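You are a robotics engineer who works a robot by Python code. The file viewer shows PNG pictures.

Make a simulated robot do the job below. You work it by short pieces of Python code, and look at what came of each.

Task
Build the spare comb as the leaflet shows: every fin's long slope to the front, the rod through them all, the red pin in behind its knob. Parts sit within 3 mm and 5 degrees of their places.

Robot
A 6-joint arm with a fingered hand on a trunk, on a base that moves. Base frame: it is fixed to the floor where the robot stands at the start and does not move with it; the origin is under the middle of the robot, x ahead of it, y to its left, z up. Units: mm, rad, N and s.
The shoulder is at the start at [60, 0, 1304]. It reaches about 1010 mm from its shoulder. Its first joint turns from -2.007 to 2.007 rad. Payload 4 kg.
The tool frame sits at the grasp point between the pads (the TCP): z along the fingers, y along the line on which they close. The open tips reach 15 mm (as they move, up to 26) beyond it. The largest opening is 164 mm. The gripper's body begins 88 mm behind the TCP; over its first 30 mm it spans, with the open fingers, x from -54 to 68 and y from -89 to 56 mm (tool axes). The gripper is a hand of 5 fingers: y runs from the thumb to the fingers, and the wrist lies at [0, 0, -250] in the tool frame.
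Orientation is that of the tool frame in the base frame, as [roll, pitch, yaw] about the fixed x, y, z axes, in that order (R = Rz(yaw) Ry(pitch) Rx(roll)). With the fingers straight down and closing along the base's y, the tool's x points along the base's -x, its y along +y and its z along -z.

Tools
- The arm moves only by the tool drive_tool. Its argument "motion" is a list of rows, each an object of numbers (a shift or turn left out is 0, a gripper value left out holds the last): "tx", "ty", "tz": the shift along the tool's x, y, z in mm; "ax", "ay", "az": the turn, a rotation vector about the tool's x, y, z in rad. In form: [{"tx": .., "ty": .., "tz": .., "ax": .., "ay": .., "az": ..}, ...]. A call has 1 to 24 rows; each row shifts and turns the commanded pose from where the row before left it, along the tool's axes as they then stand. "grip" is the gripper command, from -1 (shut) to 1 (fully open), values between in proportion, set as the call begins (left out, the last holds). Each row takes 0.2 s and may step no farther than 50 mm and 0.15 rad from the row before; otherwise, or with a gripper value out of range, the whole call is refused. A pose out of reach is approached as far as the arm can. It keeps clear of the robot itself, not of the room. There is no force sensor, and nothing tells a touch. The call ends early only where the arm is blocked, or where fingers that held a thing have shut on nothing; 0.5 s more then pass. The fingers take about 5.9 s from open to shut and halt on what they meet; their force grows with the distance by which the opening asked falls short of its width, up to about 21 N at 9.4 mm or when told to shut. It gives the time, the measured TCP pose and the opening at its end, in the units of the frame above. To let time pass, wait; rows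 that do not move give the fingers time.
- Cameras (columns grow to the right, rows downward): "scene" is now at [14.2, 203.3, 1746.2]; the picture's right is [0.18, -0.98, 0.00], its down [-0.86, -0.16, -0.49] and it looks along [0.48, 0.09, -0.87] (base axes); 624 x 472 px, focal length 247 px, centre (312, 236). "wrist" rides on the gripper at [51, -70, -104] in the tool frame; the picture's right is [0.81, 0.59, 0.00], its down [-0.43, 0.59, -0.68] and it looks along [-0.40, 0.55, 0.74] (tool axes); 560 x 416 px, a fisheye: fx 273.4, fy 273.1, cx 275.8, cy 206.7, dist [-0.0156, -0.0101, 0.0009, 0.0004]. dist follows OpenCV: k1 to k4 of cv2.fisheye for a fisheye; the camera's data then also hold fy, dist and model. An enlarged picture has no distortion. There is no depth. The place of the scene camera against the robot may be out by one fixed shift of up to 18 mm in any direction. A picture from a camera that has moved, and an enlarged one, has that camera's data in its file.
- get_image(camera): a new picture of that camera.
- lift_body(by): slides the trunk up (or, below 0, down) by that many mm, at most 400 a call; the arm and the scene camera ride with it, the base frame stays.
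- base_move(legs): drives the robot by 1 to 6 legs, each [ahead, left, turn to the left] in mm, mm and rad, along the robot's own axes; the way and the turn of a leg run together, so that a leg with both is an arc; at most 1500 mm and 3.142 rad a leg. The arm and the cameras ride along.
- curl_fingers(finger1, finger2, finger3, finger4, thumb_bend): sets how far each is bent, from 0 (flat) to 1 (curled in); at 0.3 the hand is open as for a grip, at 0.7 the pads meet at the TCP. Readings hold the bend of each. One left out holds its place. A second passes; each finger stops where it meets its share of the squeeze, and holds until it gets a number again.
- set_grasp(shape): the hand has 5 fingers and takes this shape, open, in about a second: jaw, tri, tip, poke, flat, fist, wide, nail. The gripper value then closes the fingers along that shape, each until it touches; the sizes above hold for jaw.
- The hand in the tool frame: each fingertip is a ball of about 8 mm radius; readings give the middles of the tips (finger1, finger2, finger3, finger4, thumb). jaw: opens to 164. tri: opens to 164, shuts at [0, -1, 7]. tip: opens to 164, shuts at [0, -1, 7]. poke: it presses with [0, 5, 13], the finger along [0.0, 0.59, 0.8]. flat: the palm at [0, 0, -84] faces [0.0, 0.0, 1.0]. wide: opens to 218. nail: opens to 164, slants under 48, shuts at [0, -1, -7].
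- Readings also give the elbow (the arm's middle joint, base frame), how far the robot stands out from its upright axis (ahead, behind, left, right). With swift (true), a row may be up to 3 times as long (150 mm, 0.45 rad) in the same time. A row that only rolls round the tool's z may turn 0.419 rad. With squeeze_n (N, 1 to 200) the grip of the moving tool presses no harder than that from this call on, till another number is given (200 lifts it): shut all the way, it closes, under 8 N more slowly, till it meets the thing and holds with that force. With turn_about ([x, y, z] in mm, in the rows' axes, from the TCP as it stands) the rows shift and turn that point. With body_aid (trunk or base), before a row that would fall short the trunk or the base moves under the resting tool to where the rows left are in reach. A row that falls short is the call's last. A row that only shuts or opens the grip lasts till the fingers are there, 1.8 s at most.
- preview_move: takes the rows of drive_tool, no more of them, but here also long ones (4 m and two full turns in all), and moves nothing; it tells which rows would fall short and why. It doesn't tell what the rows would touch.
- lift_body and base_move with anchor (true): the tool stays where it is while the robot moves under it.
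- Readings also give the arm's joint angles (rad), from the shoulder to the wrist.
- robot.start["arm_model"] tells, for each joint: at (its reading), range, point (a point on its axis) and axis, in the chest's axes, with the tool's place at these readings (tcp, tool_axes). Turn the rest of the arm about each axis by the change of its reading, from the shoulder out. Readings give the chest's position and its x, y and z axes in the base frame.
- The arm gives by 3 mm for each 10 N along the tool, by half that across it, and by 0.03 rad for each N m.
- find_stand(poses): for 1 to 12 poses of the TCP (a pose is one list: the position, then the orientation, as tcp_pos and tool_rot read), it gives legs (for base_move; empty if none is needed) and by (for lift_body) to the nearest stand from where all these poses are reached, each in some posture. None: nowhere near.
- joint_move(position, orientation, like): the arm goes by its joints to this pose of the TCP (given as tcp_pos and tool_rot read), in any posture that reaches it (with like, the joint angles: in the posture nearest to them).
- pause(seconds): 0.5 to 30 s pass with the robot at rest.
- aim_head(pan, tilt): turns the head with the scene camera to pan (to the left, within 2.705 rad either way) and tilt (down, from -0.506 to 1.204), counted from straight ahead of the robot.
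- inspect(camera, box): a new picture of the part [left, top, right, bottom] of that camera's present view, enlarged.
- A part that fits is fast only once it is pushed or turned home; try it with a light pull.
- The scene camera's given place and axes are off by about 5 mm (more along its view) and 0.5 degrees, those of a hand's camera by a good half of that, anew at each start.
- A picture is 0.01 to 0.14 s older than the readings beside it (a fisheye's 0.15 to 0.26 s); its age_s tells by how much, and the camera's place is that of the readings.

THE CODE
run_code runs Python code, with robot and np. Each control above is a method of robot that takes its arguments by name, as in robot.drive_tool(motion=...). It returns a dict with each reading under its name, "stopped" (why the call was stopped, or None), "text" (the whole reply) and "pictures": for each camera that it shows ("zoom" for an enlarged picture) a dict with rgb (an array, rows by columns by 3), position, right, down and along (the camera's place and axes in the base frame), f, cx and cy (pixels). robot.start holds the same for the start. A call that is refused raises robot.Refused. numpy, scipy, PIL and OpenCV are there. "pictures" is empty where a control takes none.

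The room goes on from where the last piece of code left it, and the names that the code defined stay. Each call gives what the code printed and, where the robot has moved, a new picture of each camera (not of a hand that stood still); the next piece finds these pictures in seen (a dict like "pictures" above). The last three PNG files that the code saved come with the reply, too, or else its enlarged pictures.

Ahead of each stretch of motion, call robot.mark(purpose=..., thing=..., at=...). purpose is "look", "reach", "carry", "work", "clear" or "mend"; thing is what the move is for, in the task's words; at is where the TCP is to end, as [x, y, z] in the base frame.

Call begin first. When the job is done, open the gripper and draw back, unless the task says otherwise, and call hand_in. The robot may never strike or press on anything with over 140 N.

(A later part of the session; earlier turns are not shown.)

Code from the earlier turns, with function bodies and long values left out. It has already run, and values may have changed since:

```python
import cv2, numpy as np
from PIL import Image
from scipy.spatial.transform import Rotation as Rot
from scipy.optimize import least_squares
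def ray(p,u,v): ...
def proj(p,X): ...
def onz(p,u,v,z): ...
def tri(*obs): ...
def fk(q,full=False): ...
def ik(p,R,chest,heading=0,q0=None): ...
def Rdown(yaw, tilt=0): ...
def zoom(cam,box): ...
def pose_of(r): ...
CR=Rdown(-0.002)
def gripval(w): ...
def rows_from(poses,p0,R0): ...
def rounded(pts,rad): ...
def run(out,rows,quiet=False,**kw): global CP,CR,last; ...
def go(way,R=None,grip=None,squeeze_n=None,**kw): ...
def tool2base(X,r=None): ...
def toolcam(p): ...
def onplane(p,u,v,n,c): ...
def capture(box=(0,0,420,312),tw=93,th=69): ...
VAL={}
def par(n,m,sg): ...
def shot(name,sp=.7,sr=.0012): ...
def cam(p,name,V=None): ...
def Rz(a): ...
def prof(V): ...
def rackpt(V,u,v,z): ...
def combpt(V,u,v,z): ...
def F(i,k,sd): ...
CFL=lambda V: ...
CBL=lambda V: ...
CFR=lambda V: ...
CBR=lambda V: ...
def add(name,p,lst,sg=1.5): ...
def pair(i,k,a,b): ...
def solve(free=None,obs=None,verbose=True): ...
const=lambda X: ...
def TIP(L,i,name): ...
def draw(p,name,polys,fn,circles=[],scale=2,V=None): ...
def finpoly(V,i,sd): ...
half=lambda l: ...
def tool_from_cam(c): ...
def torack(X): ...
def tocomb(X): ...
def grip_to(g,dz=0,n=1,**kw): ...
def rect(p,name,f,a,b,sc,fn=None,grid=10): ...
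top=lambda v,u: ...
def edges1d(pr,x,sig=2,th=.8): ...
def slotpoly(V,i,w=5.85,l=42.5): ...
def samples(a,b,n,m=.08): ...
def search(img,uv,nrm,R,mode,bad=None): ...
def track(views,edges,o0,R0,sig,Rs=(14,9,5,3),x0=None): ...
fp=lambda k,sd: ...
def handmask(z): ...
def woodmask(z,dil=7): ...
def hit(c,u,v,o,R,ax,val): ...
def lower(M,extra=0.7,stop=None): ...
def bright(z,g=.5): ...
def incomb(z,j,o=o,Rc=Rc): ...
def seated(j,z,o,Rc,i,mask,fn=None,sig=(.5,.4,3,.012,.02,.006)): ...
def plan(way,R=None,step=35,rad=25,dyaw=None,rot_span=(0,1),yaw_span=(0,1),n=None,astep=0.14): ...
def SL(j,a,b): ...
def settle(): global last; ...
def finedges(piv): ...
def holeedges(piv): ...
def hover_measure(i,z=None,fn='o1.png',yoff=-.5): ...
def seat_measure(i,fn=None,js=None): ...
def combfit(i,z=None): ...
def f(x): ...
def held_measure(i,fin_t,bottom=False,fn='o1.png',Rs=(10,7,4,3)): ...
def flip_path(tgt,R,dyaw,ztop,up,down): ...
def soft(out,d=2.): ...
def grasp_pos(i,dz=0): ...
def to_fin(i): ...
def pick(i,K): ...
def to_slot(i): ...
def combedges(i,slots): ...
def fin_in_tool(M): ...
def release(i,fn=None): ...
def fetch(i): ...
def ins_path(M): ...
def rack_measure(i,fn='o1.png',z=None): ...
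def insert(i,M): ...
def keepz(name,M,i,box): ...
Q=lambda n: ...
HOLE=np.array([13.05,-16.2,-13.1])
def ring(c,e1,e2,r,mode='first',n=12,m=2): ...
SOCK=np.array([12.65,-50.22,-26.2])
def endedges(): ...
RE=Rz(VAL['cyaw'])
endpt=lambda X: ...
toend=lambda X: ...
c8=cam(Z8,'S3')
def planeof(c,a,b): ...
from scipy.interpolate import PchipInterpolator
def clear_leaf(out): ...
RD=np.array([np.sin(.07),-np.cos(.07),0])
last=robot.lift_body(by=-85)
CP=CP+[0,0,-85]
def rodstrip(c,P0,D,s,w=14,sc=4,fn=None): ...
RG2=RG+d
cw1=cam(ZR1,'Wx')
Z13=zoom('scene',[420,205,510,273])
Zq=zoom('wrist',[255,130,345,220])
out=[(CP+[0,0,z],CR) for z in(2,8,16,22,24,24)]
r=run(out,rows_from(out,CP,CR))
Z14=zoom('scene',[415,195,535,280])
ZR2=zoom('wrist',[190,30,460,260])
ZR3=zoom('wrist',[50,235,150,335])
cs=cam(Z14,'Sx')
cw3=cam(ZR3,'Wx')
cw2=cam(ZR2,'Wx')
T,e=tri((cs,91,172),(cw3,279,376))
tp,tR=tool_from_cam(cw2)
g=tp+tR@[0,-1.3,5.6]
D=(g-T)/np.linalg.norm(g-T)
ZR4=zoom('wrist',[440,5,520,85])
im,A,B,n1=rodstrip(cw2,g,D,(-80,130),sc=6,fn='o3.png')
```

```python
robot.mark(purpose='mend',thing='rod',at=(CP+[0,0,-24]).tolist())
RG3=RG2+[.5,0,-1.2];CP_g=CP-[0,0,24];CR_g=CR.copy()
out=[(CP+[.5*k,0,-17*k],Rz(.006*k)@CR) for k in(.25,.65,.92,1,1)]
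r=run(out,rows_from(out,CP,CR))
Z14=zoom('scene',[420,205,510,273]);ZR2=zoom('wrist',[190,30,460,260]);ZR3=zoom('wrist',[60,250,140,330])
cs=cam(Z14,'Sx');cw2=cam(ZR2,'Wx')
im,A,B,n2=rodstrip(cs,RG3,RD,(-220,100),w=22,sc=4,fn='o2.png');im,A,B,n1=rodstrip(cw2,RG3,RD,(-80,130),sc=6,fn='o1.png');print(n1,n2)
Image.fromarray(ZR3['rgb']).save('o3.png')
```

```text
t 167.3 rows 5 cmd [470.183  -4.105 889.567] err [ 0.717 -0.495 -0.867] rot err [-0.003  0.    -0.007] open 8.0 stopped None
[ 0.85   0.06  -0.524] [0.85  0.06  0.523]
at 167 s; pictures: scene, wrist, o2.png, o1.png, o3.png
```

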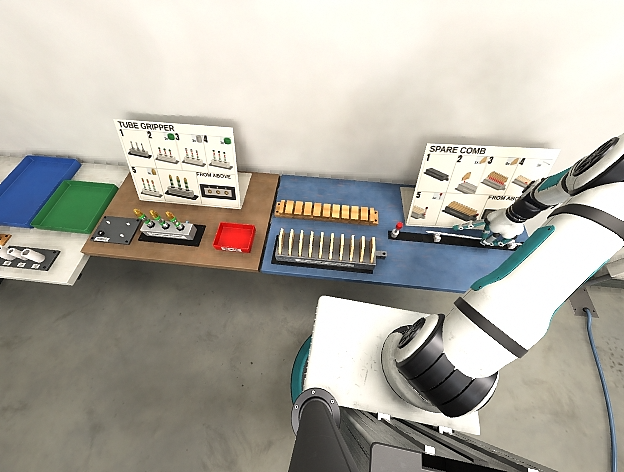

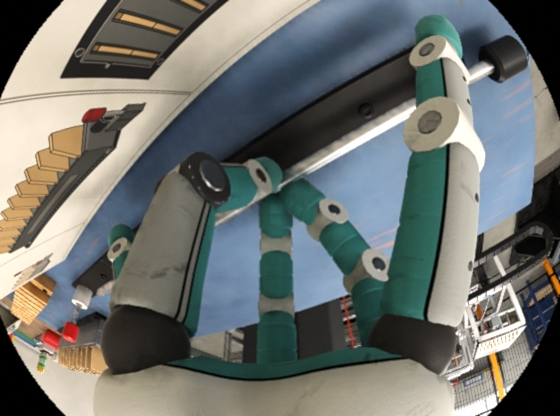

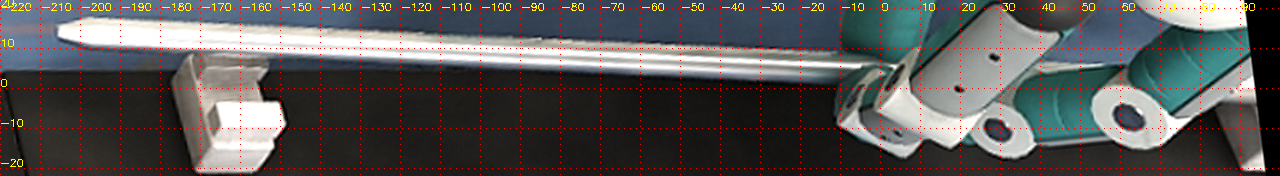

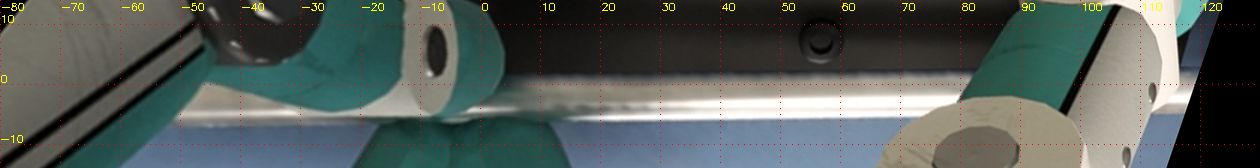

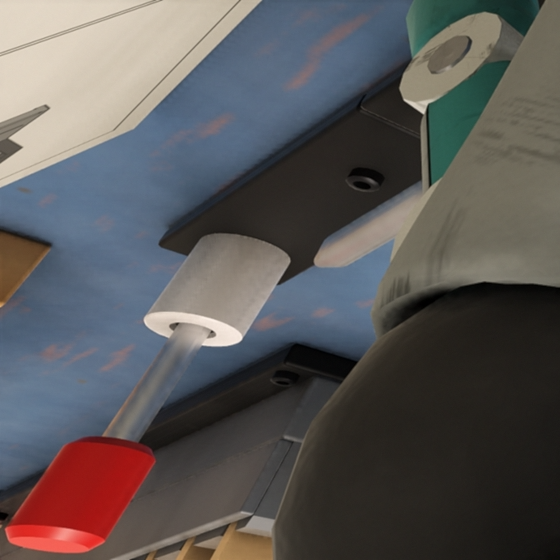

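```python
uv=proj(cs,RG3-209*RD+14*n2)[0];T,e=tri((cs,*uv),(cam(ZR3,'Wx'),316,263));print((T-RG3)@RE,e)
out=[(CP+[-1.4*k,0,z],Rz(.01*k)@CR) for k,z in((.7,-.5),(1,-2),(1,-4.5),(1,-7),(1,-7))]
r=run(out,rows_from(out,CP,CR))
Z14=zoom('scene',[420,205,510,273]);ZR2=zoom('wrist',[190,30,460,260]);ZR3=zoom('wrist',[60,250,140,330])
cs=cam(Z14,'Sx');cw2=cam(ZR2,'Wx')
im,A,B,n2=rodstrip(cs,RG3,RD,(-220,100),w=22,sc=4,fn='o2.png');im,A,B,n1=rodstrip(cw2,RG3,RD,(-80,130),sc=6,fn='o1.png')
Image.fromarray(ZR3['rgb']).save('o3.png')
```

```text
[  5.821 213.442  17.033] [0.3, 0.3]
t 168.4 rows 5 cmd [468.783  -4.105 882.567] err [ 0.817 -0.695 -0.267] rot err [-0.001  0.002 -0.001] open 8.1 stopped None
at 168 s; pictures: scene, wrist, o2.png, o1.png, o3.png
```

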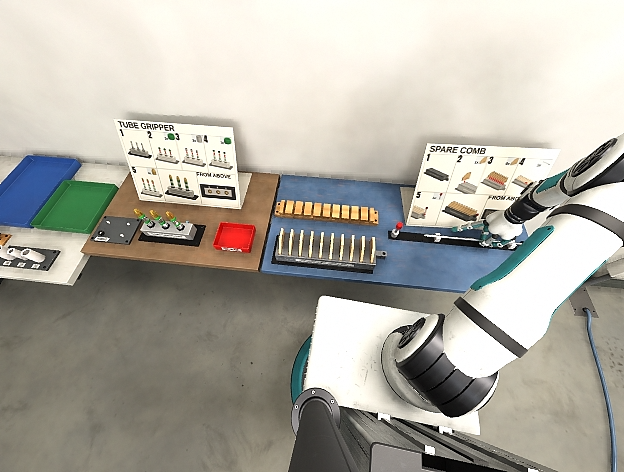

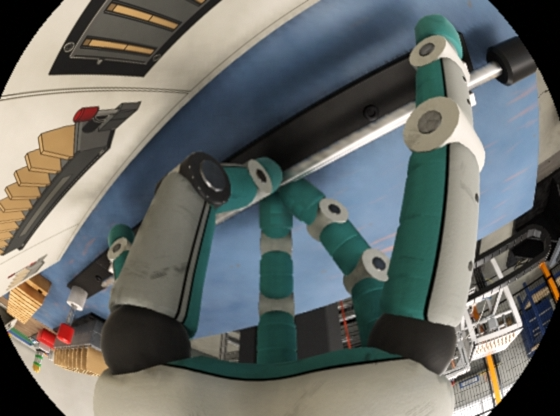

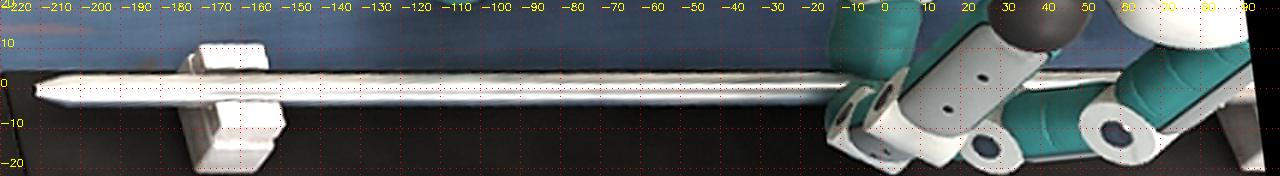

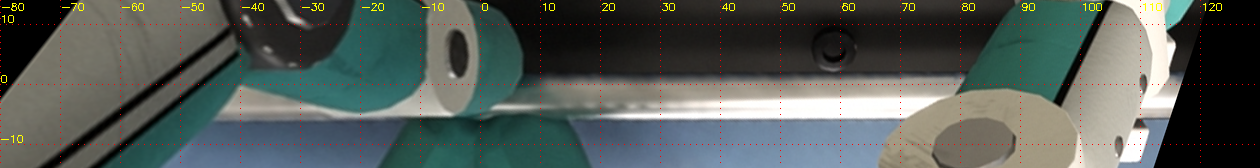

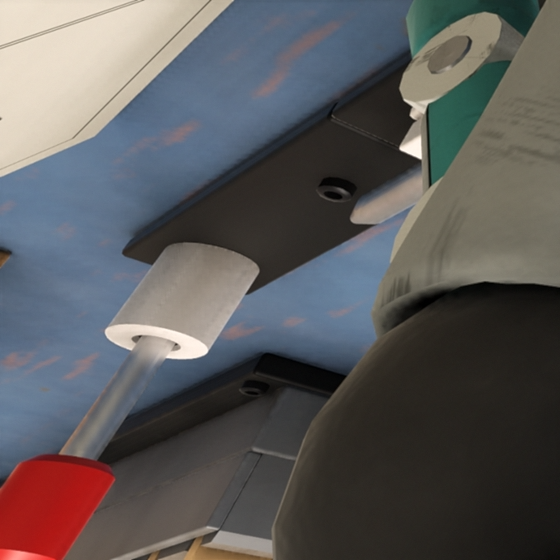

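```python
grip_to(gripval(17))
out=[(CP+(RD*30.5+[.5,0,-.4])*k,Rz(-.004*k)@CR) for k in(.2,.6,.92,1)];run(out,rows_from(out,CP,CR))
r=grip_to(-1,squeeze_n=200);print(r['fingertips'])
robot.mark(purpose='carry',thing='rod',at=endpt(HOLE+[0,-130,7]).tolist())
out=[(CP+[0,0,z],CR) for z in(2,7,14,19,20,20)]
r=run(out,rows_from(out,CP,CR));print(r['fingertips'])
Z14=zoom('scene',[420,205,510,273]);ZR2=zoom('wrist',[190,30,460,260]);ZR3=zoom('wrist',[60,255,140,335])
cs=cam(Z14,'Sx');cw2=cam(ZR2,'Wx')
im,A,B,n2=rodstrip(cs,RG3+[0,0,20],RD,(-220,100),w=22,sc=4,fn='o2.png');im,A,B,n1=rodstrip(cw2,RG3+[0,0,20],RD,(-50,160),sc=6,fn='o1.png')
Image.fromarray(ZR3['rgb']).save('o3.png')
```

```text
t 169.9 rows 1 cmd [468.783  -4.105 882.567] err [ 2.317 -0.795 -1.167] rot err [-0.001  0.002 -0.001] open 16.5 stopped None
t 171.2 rows 4 cmd [471.417 -34.53  882.167] err [ 2.383 -0.47  -1.167] rot err [-0.001  0.002  0.003] open 16.6 stopped None
t 172.7 rows 1 cmd [471.417 -34.53  882.167] err [ 1.983 -1.17  -1.367] rot err [-0.001  0.002  0.001] open 6.7 stopped None
[[101.9, -32.9, -1.9], [5.9, 9.1, 5.8], [-5.3, 8.8, 6.2], [-101.1, -33.0, -2.7], [0.2, -9.2, 5.4]]
t 174.4 rows 6 cmd [471.417 -34.53  902.167] err [0.583 0.63  1.033] rot err [-0.001  0.002  0.003] open 6.7 stopped None
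[[89.9, -29.7, 4.8], [5.9, 9.1, 5.8], [-5.3, 8.8, 6.2], [-88.9, -28.8, 5.5], [0.2, -9.2, 5.4]]
at 174 s; pictures: scene, wrist, o2.png, o1.png, o3.png
```

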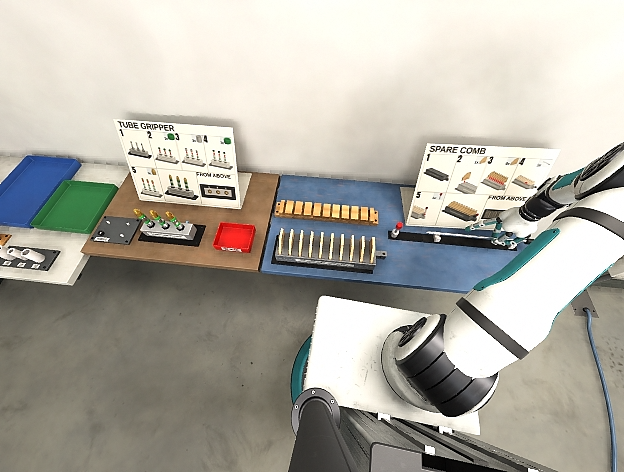

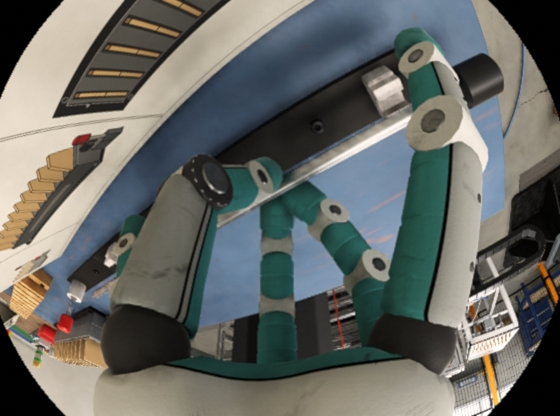

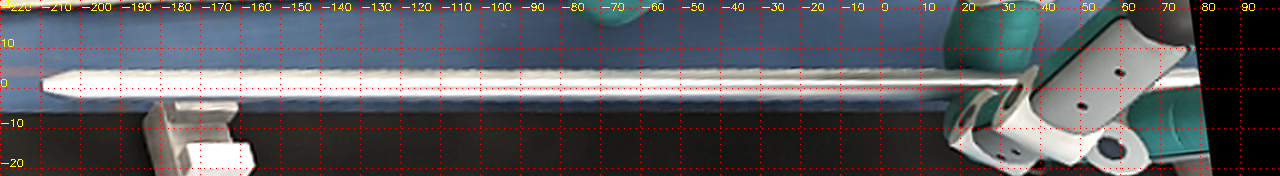

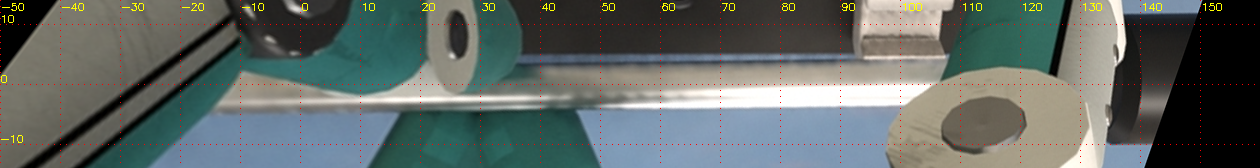

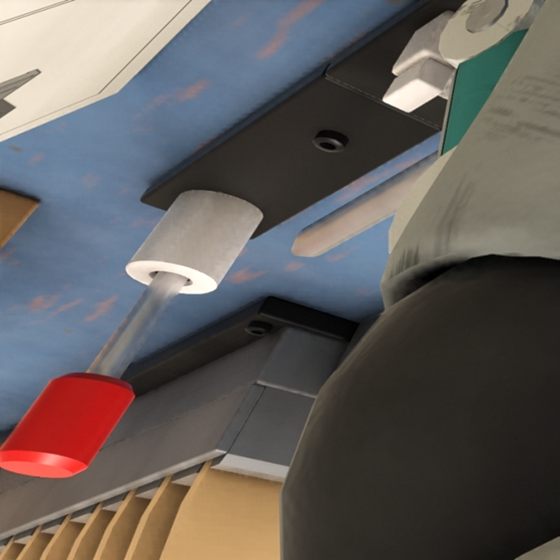

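```python
uv=proj(cs,RG3+[0,0,20]-209.5*RD+.6*n2)[0];T,e=tri((cs,*uv),(cam(ZR3,'Wx'),294,251));print((T-RG3)@RE,e)
G=RG3+[0,0,20]+30.5*RD+np.linalg.solve(np.array([n1,n2,RD]),[-.4,1.0,0]);D=(T-G)@RE;print('dir',D/D[1],D[1])
dR=Rz(D[0]/D[1])
tgt=endpt(HOLE+[0,-9,0])+dR@(CP-T)
robot.mark(purpose='carry',thing='rod',at=tgt.tolist())
out,rows=plan([CP+RE@np.array([-70,25,3]),tgt+RE@np.array([0,-50,1.5]),tgt],dR@CR,step=22,rad=60)
run(*soft(out));settle()
def tip_views():
    global ZS,ZWt
    ZS=zoom('scene',[355,222,459,300]);ZWt=zoom('wrist',[60,260,130,330])
    Image.fromarray(ZS['rgb'][100:300,50:330]).resize((1120,800),Image.BICUBIC).save('o1.png');Image.fromarray(bright(ZWt,.7)['rgb']).resize((1120,1120),Image.BICUBIC).save('o2.png')
tip_views()
```

```text
[ -1.269 210.897  23.353] [0.2, 0.2]
dir [-0.007  1.     0.009] 241.39752020733258
t 177.7 rows 15 cmd [365.854 133.813 896.029] err [ 1.546  0.787 -1.429] rot err [-0.003  0.    -0.001] open 6.7 stopped None
settled err [ 1.446  0.687 -1.529] [-0.001  0.001 -0.001]
at 178 s; pictures: scene, wrist, o1.png, o2.png
```

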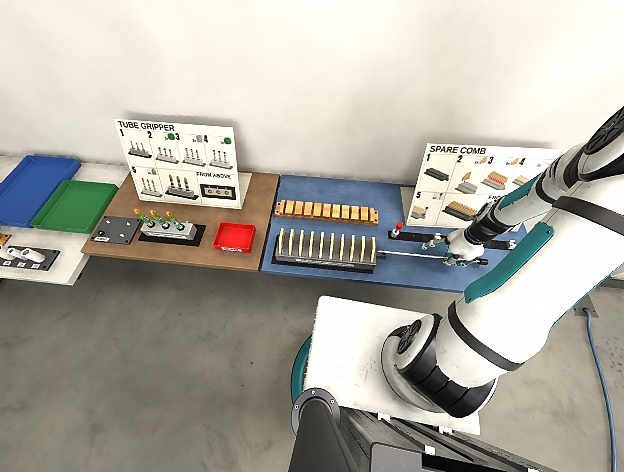

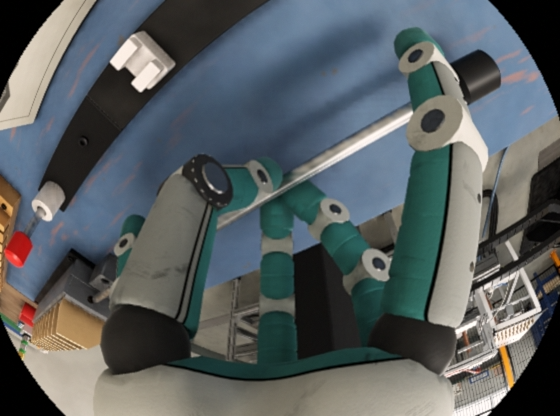

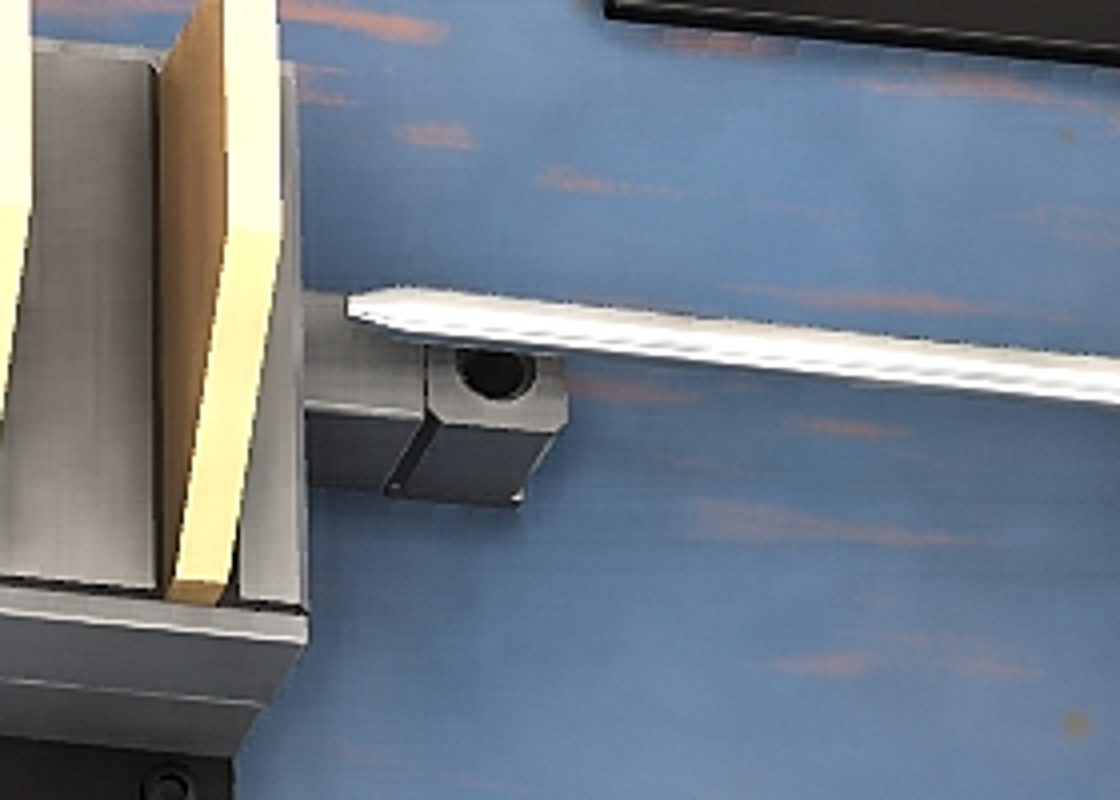

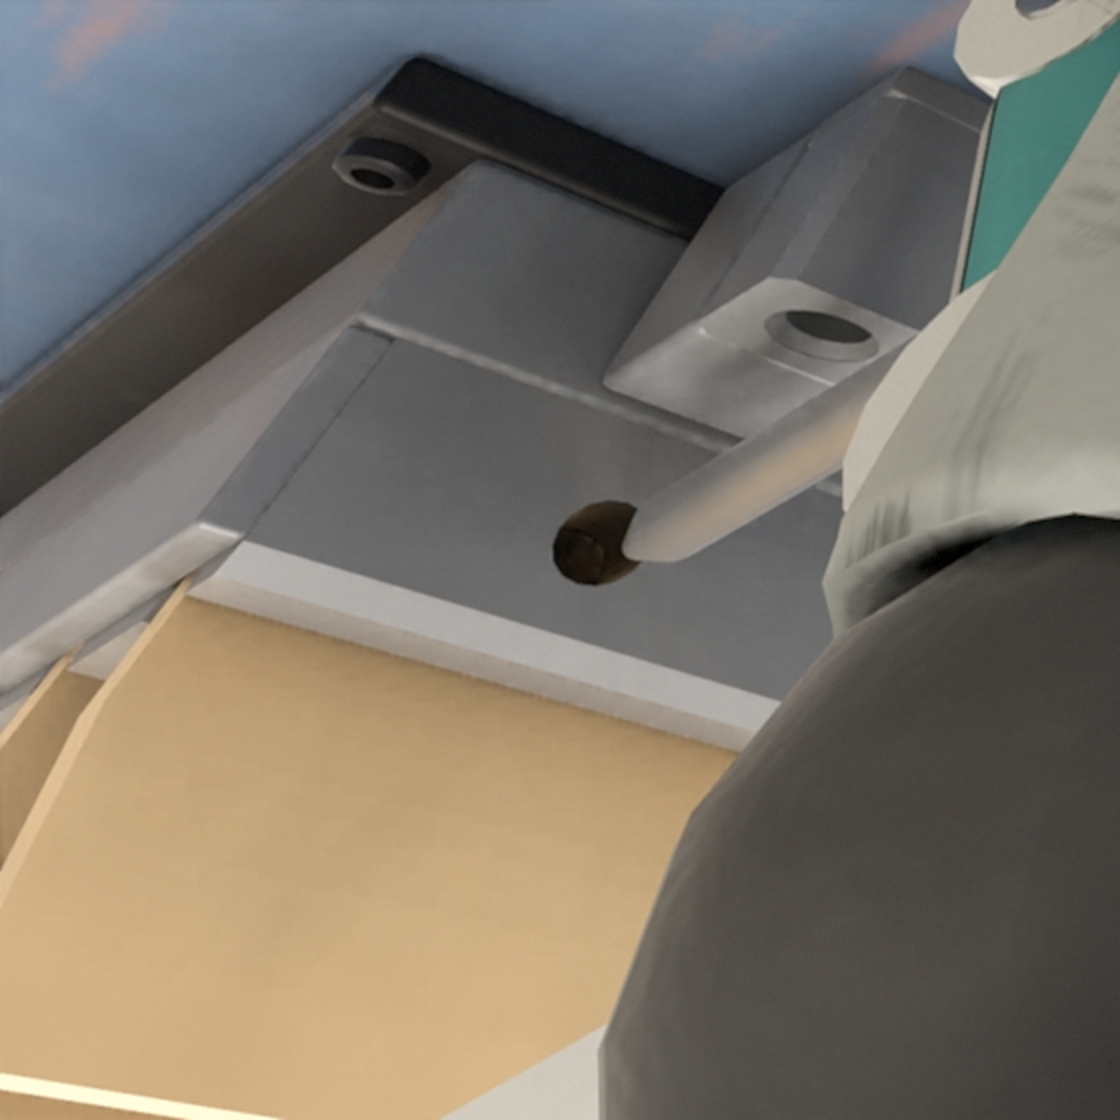

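```python
def anchor(c,pts):
    """shift a camera so that known points (end frame) fall on their pixels; camera in the end frame"""
    q=dict(c);q.update(position=toend(c['position']),right=c['right']@RE,down=c['down']@RE,along=c['along']@RE)
    p0=q['position'].copy()
    def f(x):
        q['position']=p0+x;return np.r_[(proj(q,[X for X,_ in pts])-np.array([uv for _,uv in pts])).ravel(),x/1.5]
    o=least_squares(f,np.zeros(3));f(o.x);print('anchor',o.x,o.fun[:-3]);return q
sp=lambda u,v:(u/4+50,v/4+100)
qw=anchor(cam(ZWt,'Wx'),[(HOLE,(299,271.5)),(SOCK,(410.5,167.5))]);qs=anchor(cam(ZS,'Sx'),[(SOCK,sp(496,373))])
T,e=tri((qw,319,272),(qs,*sp(348,306)));print('tip-hole',T-HOLE,e)
tp,tR=tool_from_cam(cam(ZWt,'Wx'));print('grip-hole',toend(tp+tR@[0,0,5.6])-HOLE,toend(tool2base([0,0,5.6]))-HOLE)
im,A,B,n2=rodstrip(qs,HOLE,np.array([0,-1.,0]),(0,260),w=14,sc=4,fn='o1.png');print(n2)
for a in(60,120,180,210): print(a,edges1d(im[:,abs(A[0]-a)<6].mean((1,2)),B[:,0],2,3))
```

```text
anchor [-0.486  3.565 -1.778] [ 1.445 -3.892 -1.684  3.89 ]
anchor [0.822 0.379 0.306] [-0.075 -0.233]
tip-hole [-0.925 -9.044  3.114] [0.7, 0.7]
grip-hole [  -0.329 -249.934   -2.392] [  -1.634 -249.079   -2.881]
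[0.892 0.    0.451]
60 [(4.2, 16.3), (2.5, 7.6), (0.5, -4.5), (-1.8, -31.5), (-3.2, 3.1)]
120 [(4.2, 22.1), (2.2, 5.6), (0.2, -6.0), (-0.8, 3.8), (-2.0, -28.7)]
180 [(4.0, 27.5), (2.8, -6.2), (1.5, 13.2), (0.2, -10.8), (-1.0, 9.5), (-2.2, -24.9)]
210 [(4.0, 22.9), (2.8, -7.1), (1.5, 18.0), (0.0, -18.6), (-1.2, 16.0), (-2.5, -23.9)]
at 178 s; pictures: o1.png
```

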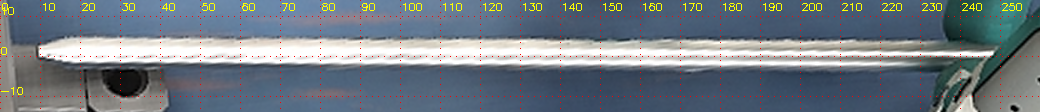

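```python
qw=anchor(cam(ZWt,'Wx'),[(HOLE,(299,271.5))]);T,e=tri((qw,319,272),(qs,*sp(348,306)));dT=T-HOLE;print('tip-hole',dT,e)
dG=np.array([0,0,2.0]);rot=np.array([-(dT[2]+dG[2])/241,0,dT[0]/241]);print(rot)
robot.mark(purpose='work',thing='rod',at=endpt(HOLE+[0,-130,6]).tolist())
out=[(CP+RE@(dG*k+[0,v,0]),Rot.from_rotvec(RE@rot*k).as_matrix()@CR) for k,v in((.5,1.5),(1,4),(1,8),(1,12),(1,16),(1,20),(1,24),(1,24))]
run(out,rows_from(out,CP,CR));tip_views()
```

```text
anchor [ 0.591 -0.292 -1.271] [-0.012 -0.139]
tip-hole [-0.67  -9.241  2.407] [0.8, 0.8]
[-0.018  0.    -0.003]
t 180.7 rows 8 cmd [364.138 157.752 898.029] err [ 0.962 -0.552 -0.829] rot err [0.002 0.002 0.003] open 6.7 stopped None
at 181 s; pictures: scene, wrist, o1.png, o2.png
```

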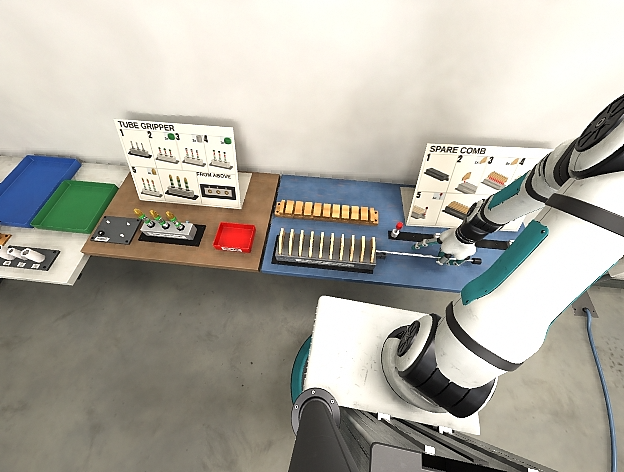

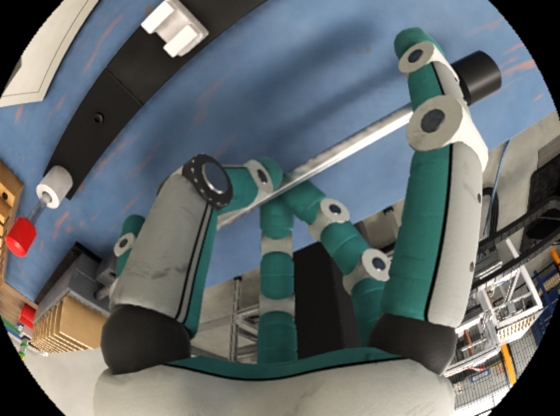

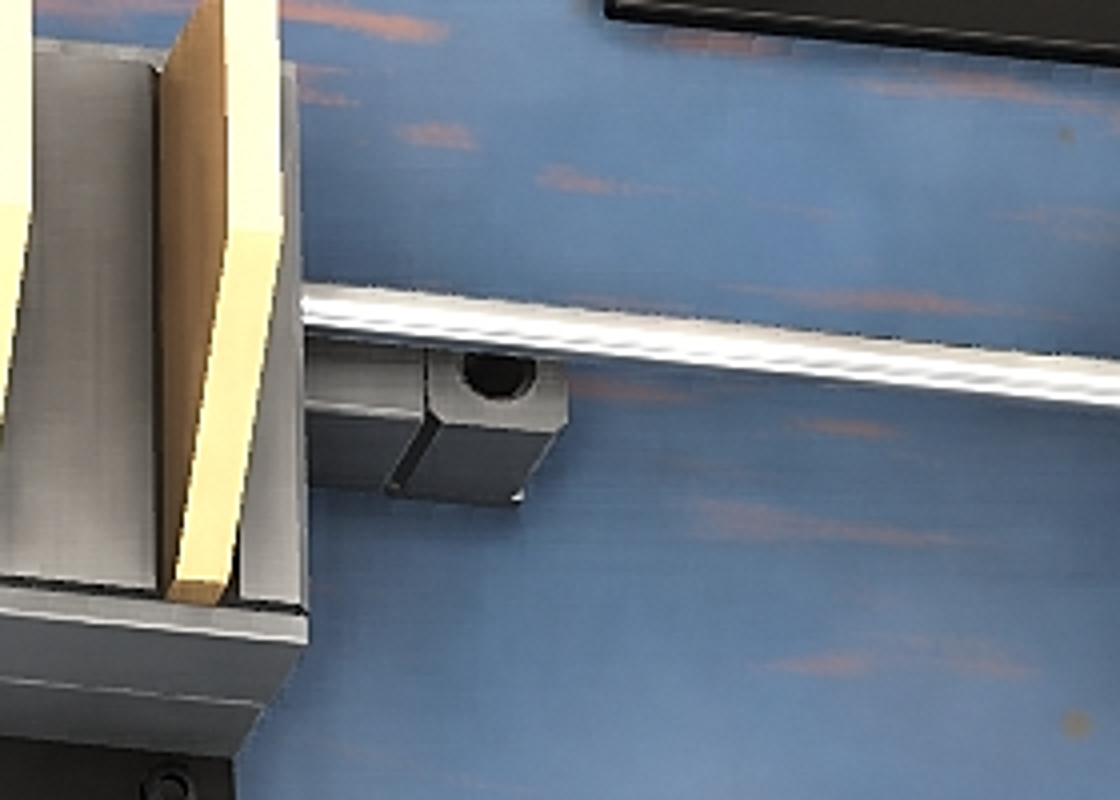

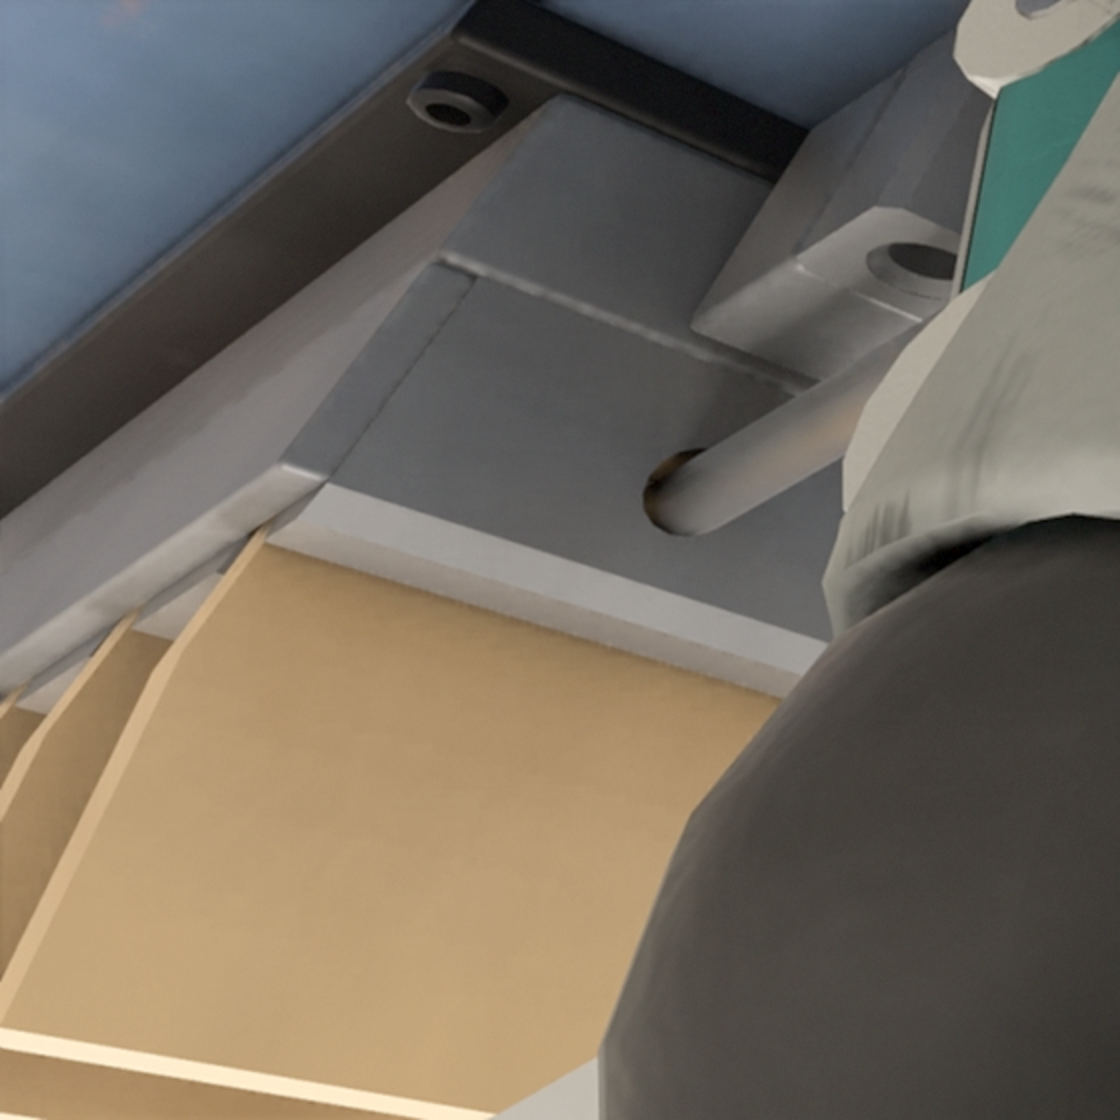

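```python
def knobpix():
    z=zoom('wrist',[440,35,520,115]);m=z['rgb'].astype(int);return z
k0=knobpix()
out,rows=plan([CP+RE@np.array([1.0,98,0])],step=8);out.append(out[-1]);r=run(out,rows_from(out,CP,CR));print(r['joint angles'],r['fingertips'],toend(r['tcp_pos'])-HOLE)
k1=knobpix();Image.fromarray(np.hstack([k0['rgb'],k1['rgb']])).save('o1.png')
ZS=zoom('scene',[330,210,450,300]);Image.fromarray(ZS['rgb']).resize((1248,936),Image.BICUBIC).save('o2.png')
```

```text
t 184.4 rows 18 cmd [358.128 255.573 898.029] err [ 2.372 -0.673 -2.129] rot err [0.001 0.002 0.001] open 6.6 stopped None
[0.192, 0.476, 0.0, 2.327, -0.049, 0.337, 2.922] [[89.9, -29.7, 4.8], [6.0, 8.3, 6.5], [-5.7, 8.5, 6.3], [-88.9, -28.8, 5.5], [0.2, -9.2, 5.4]] [   0.195 -128.495    4.119]
at 184 s; pictures: scene, wrist, o1.png, o2.png
```

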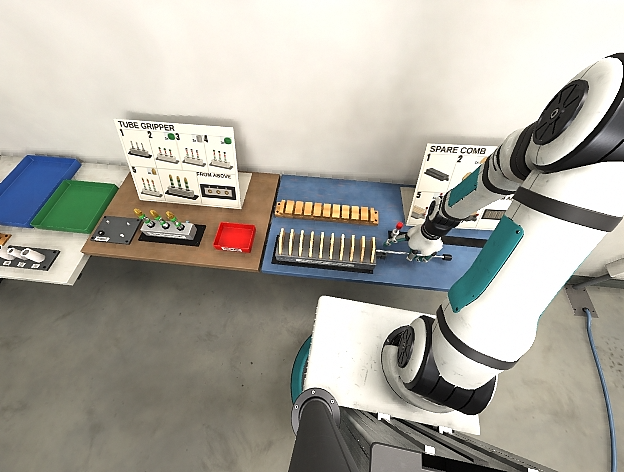

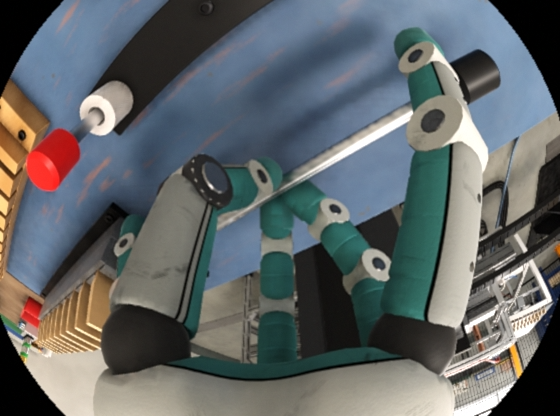

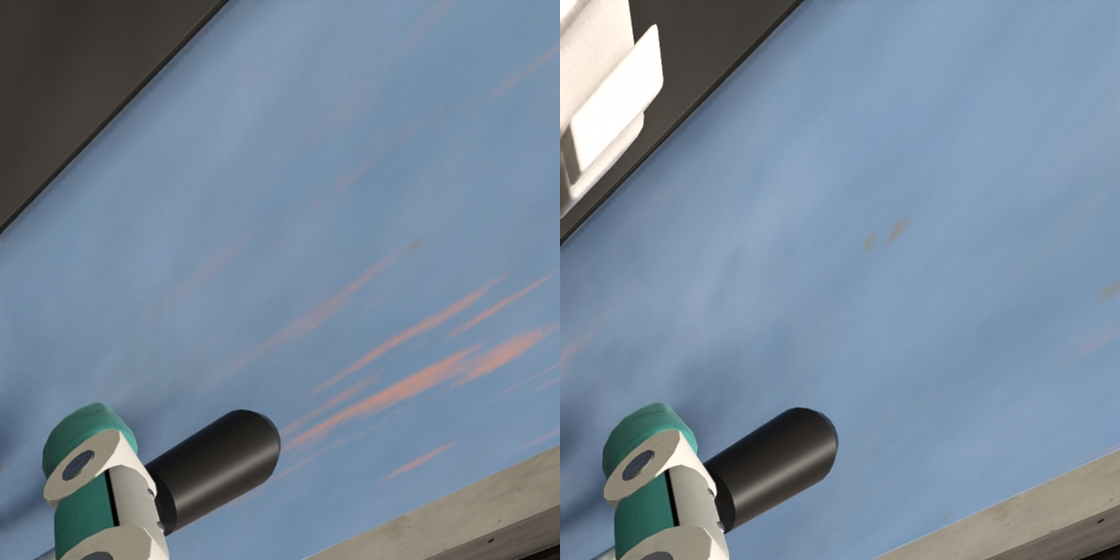

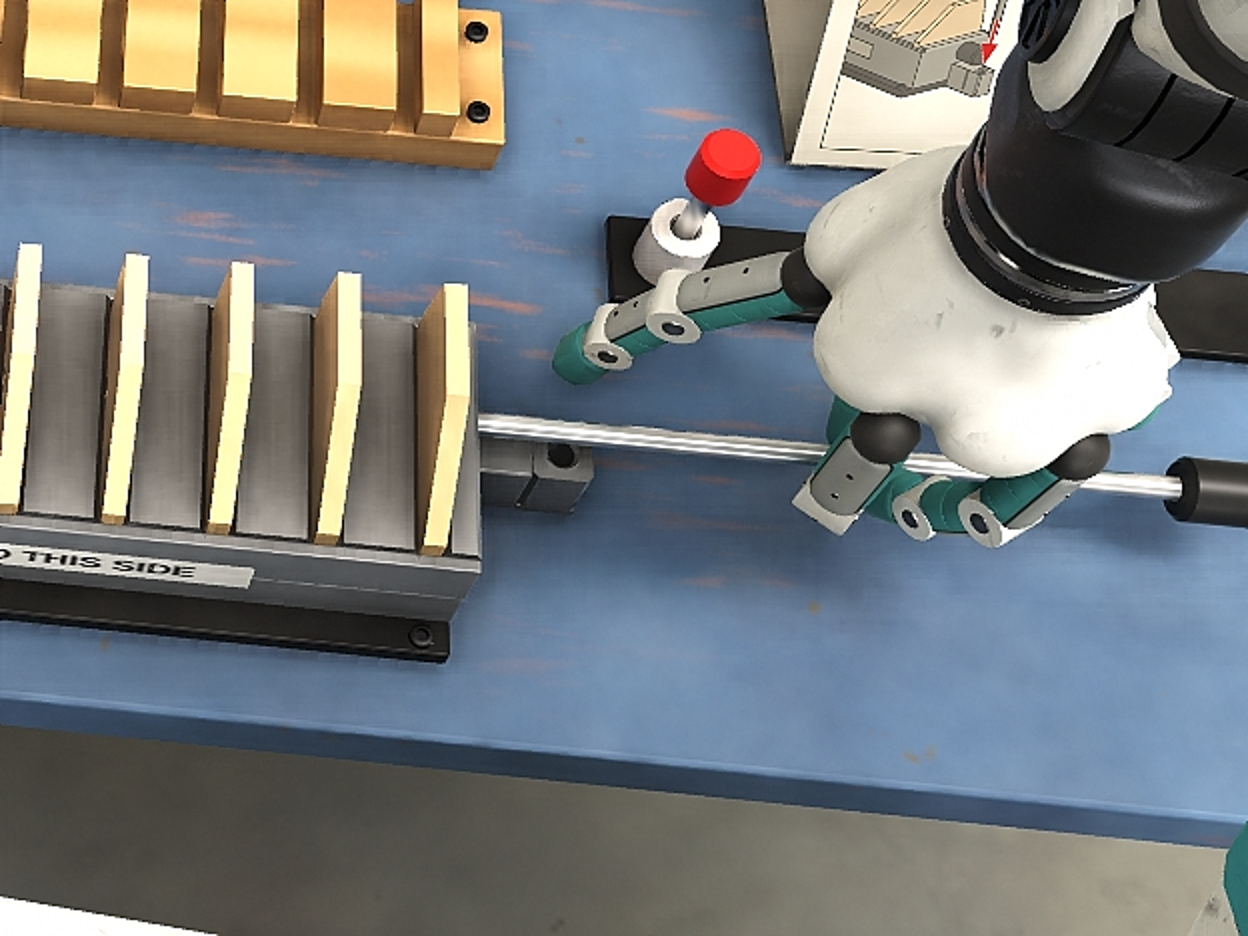

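```python
Y0=VAL['cyaw']
Rpush=Rot.from_rotvec(RE[:,0]*.26).as_matrix()@Rdown(Y0+np.radians(144));print('tool z',Rpush[:,2]@RE)
tips=np.array([[8,-2,7],[5,6,7],[-5,6,7],[-8,-2,7],[0,-8,7.]]);print((tips@Rpush.T)@RE,'camera',(Rpush@[51,-70,-104])@RE)
q=last['joint angles']
for v in(-290,-200,-120,-45):
    q,_=ik(endpt(HOLE+[0,v,9]),Rpush,last['chest position'],q0=q);print(v,q)
Rpin=Rdown(Y0+np.radians(144))
for P in([103,-96,25],[103,-96,70],[13,-50,60],[13,-50,22]):
    q,_=ik(endpt(P),Rpin,last['chest position'],q0=q);print(P,q)
HP=[([51,-70,-104],28),([0,0,-110],60),([0,0,-250],65)]+[([60*np.cos(a),60*np.sin(a),-45],12) for a in np.radians([-90,-18,54,126,198])]
print('leaflet',clear_leaf([(endpt([103,-96,24]),Rpin)]),endpt([103,-96,24])+Rpin@[51,-70,-104],clear_leaf([(endpt(HOLE+[0,-290,9]),Rpush)]))
ZP4=zoom('wrist',[20,75,140,195])
```

```text
tool z [-0.     0.257 -0.966]
[[ 7.648 -1.181 -7.558]
 [ 0.518 -5.732 -8.768]
 [-7.572 -0.051 -7.257]
 [-5.297  7.907 -5.14 ]
 [ 4.702  8.054 -5.101]] camera [ 82.405  -0.978 107.357]
-290 [0.671 0.653 0.    1.973 0.291 0.712 1.216]
-200 [0.514 0.566 0.    2.155 0.386 0.6   1.275]
-120 [0.34  0.511 0.    2.273 0.495 0.514 1.337]
-45 [0.148 0.48  0.    2.343 0.611 0.449 1.41 ]
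[103, -96, 25] [ 0.039  0.509 -0.     2.099 -0.005  0.533  2.093]
[103, -96, 70] [ 0.039  0.405  0.     2.105 -0.004  0.631  2.092]
[13, -50, 60] [-0.063  0.25  -0.     2.394 -0.005  0.497  2.195]
[13, -50, 22] [-0.063  0.362  0.     2.386 -0.006  0.393  2.196]
leaflet 34.412544940391875 [ 526.831  342.366 1032.881] 109.8421700923463
at 184 s; pictures: 277_zoom.png
```

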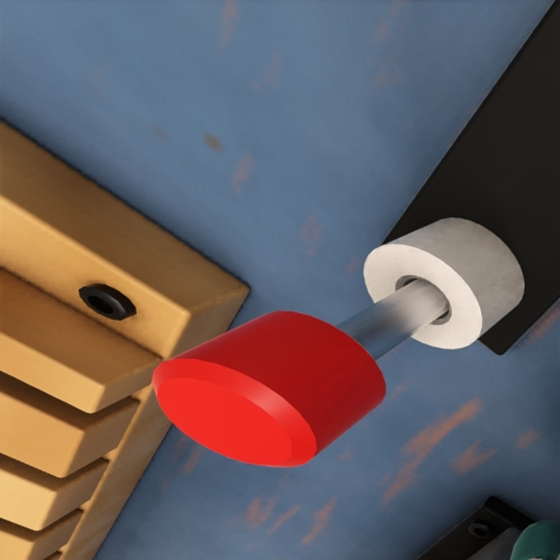

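```python
robot.mark(purpose='clear',thing='rod',at=(CP+[0,0,45]).tolist())
last=robot.set_grasp(shape='jaw');print(last['fingertips'],last['stopped'])
tgt=endpt(HOLE+[-1,-292,7.5])
robot.mark(purpose='reach',thing="rod's knob",at=tgt.tolist())
out,rows=plan([CP+[0,0,50],tgt+[0,0,48]+RE@[0,-6,0],tgt],Rpush,n=24,rad=30,rot_span=(.25,.85))
f1=PchipInterpolator([0,1,3,5,11,18,21,24],np.array([CP,CP+[0,0,8],CP+[0,0,38],CP+RE@[0,-10,52],CP+RE@[0,-85,56],tgt+RE@[0,-3,46],tgt+RE@[0,-5,20],tgt]))
out=[(f1(k+1),o_[1]) for k,o_ in enumerate(out)]
r=run(out,rows_from(out,CP,CR),grip=-1);print(r['fingertips'],r['joint angles'])
ZS=zoom('scene',[365,215,485,305]);ZK=zoom('wrist',[200,40,380,220])
```

```text
[[85.9, -27.9, 5.6], [49.2, 66.9, 8.9], [-50.6, 70.0, 7.8], [-86.1, -27.4, 6.9], [0.5, -85.3, 8.7]] None
t 191.5 rows 24 cmd [370.999  91.728 899.281] err [ 0.701 -0.428 -0.881] rot err [-0.004  0.    -0.006] open 3.6 stopped None
[[5.5, -2.3, 10.8], [7.5, 9.8, 8.5], [-7.1, 10.4, 8.3], [-9.0, -3.8, 9.6], [0.0, -14.9, 8.5]] [0.672, 0.66, 0.0, 1.962, 0.291, 0.714, 1.218]
at 191 s; pictures: scene, wrist, 280_zoom.png, 281_zoom.png
```

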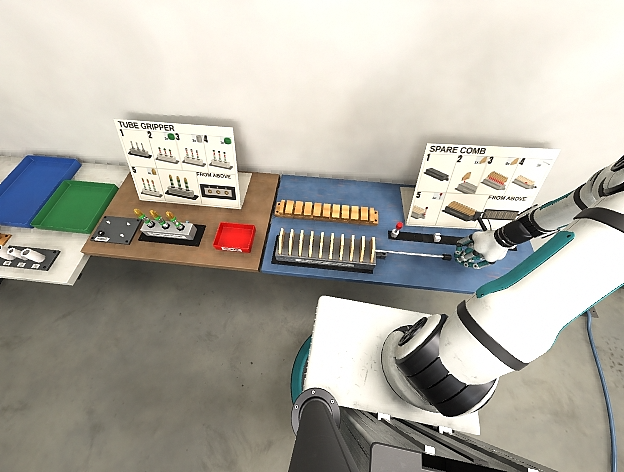

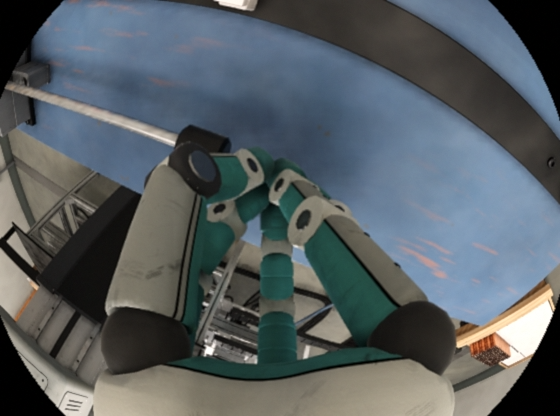

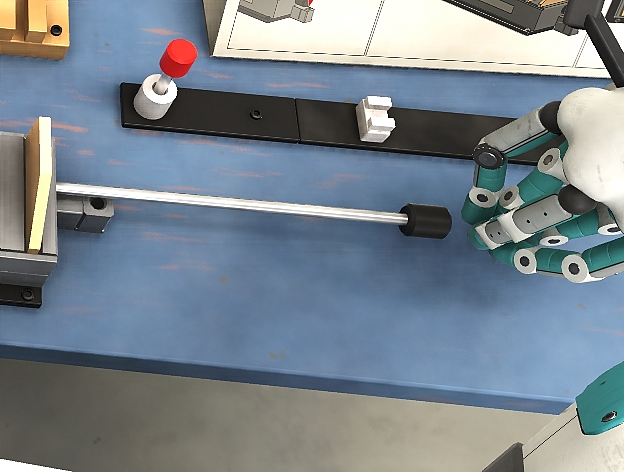

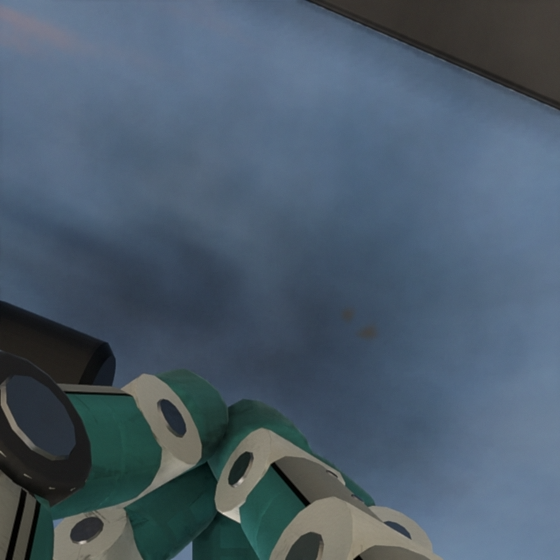

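```python
print('tips',toend(tool2base(last['fingertips']))-HOLE)
qs=anchor(cam(ZS,'Sx'),[(SOCK,(98,202.5))])
im,A,B,n2=rodstrip(qs,HOLE,np.array([0,-1.,0]),(0,300),w=18,sc=4,fn='o1.png');print(n2)
for a in(60,120,210,245): print(a,edges1d(im[:,abs(A[0]-a)<5].mean((1,2)),B[:,0],2,3))
ZK=zoom('wrist',[90,70,270,200]);qw=anchor(cam(ZK,'Wx'),[(SOCK,tuple(proj(cam(ZK,'Wx'),endpt(SOCK))[0]))])
im,A,B,n1=rodstrip(qw,HOLE,np.array([0,-1.,0]),(130,300),w=18,sc=7,fn='o2.png');print(n1)
for a in(170,210): print(a,edges1d(im[:,abs(A[0]-a)<5].mean((1,2)),B[:,0],2,2))
```

```text
tips [[   5.472 -291.101   -4.18 ]
 [  -0.088 -302.258   -4.731]
 [ -12.205 -294.405   -2.479]
 [  -5.321 -281.923   -0.545]
 [   8.505 -278.714    1.447]]
anchor [0.067 0.084 0.011] [-0.023 -0.021]
[0.892 0.    0.452]
60 [(4.8, 16.8), (-1.2, -29.8), (-2.8, 4.3)]
120 [(5.0, 19.1), (3.2, 5.0), (1.5, -6.6), (0.5, 3.7), (-1.0, -29.3), (-2.5, 5.3)]
210 [(5.8, 16.0), (3.5, 11.8), (2.0, -12.8), (0.8, 6.7), (-0.5, -20.8)]
245 [(12.5, -14.5), (-8.5, 8.7)]
anchor [0. 0. 0.] [-0. -0.]
[ 0.807  0.    -0.591]
170 [(5.1, -3.6), (3.6, 4.8), (-1.4, -6.4), (-2.7, -5.1)]
210 [(5.9, -4.3), (4.0, 6.9), (0.6, 10.7), (-0.4, -18.7), (-1.6, -3.9)]
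at 191 s; pictures: o1.png, o2.png
```

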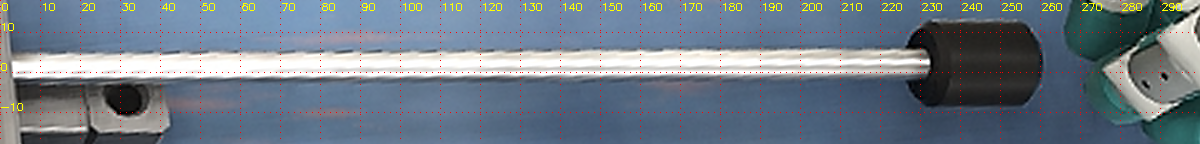

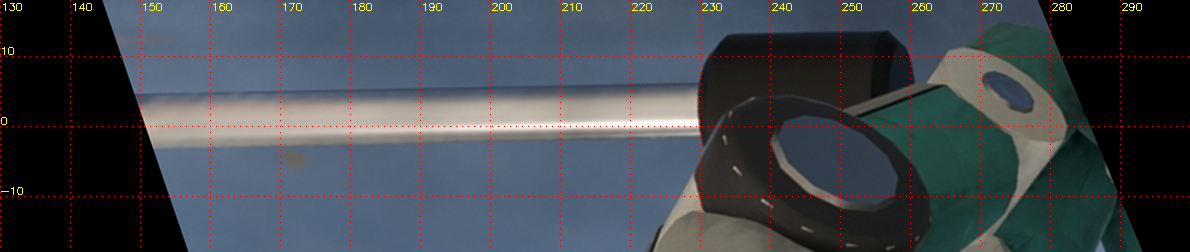

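```python
Rp2=Rpush@Rot.from_rotvec([0,0,.15]).as_matrix()
print((np.array(last['fingertips'])@Rp2.T)@RE)
a=endpt(HOLE+[-1.6,-280,9.4]);b=endpt(HOLE+[-5.3,-56,11.2])
robot.mark(purpose='work',thing="rod's knob",at=endpt(HOLE+[-4,-47,10]).tolist())
out=[((CP+a)/2,Rpush@Rot.from_rotvec([0,0,.09]).as_matrix()),(a,Rp2)]
w=np.cumsum([4,6,9]+[11]*16+[9,6,3.]);w/=w[-1]
out+=[(a+(b-a)*k,Rp2) for k in w]
r=run(out,rows_from(out,CP,CR));print(r['fingertips'],r['joint angles']);print('tips',toend(tool2base(last['fingertips']))-HOLE)
ZS=zoom('scene',[335,215,439,293]);ZK=zoom('wrist',[110,50,290,230])
Image.fromarray(ZS['rgb'][120:340,140:440]).resize((1200,880),Image.BICUBIC).save('o1.png');Image.fromarray(bright(ZK,.7)['rgb']).resize((1120,1120),Image.BICUBIC).save('o2.png')
```

```text
[[  5.531   0.628 -11.009]
 [ -1.54   -9.647 -11.362]
 [-12.358  -0.206  -8.643]
 [ -3.741  11.189  -6.957]
 [ 10.461  12.439  -5.487]]
t 197.5 rows 24 cmd [349.835 326.816 902.981] err [ 1.865 -0.016 -2.181] rot err [ 0.001 -0.002 -0.001] open 0.0 stopped None
[[3.5, -1.8, 9.0], [9.4, 9.2, 11.9], [-3.4, 6.9, 11.3], [-7.1, -3.3, 11.0], [0.0, -13.1, 8.4]] [0.187, 0.48, 0.0, 2.342, 0.599, 0.459, 1.532]
tips [[  0.334 -54.963   0.028]
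 [ -3.185 -65.779  -5.875]
 [-10.683 -55.665  -2.565]
 [ -6.155 -46.22    0.282]
 [  5.776 -44.975   3.332]]
at 198 s; pictures: scene, wrist, o1.png, o2.png
```

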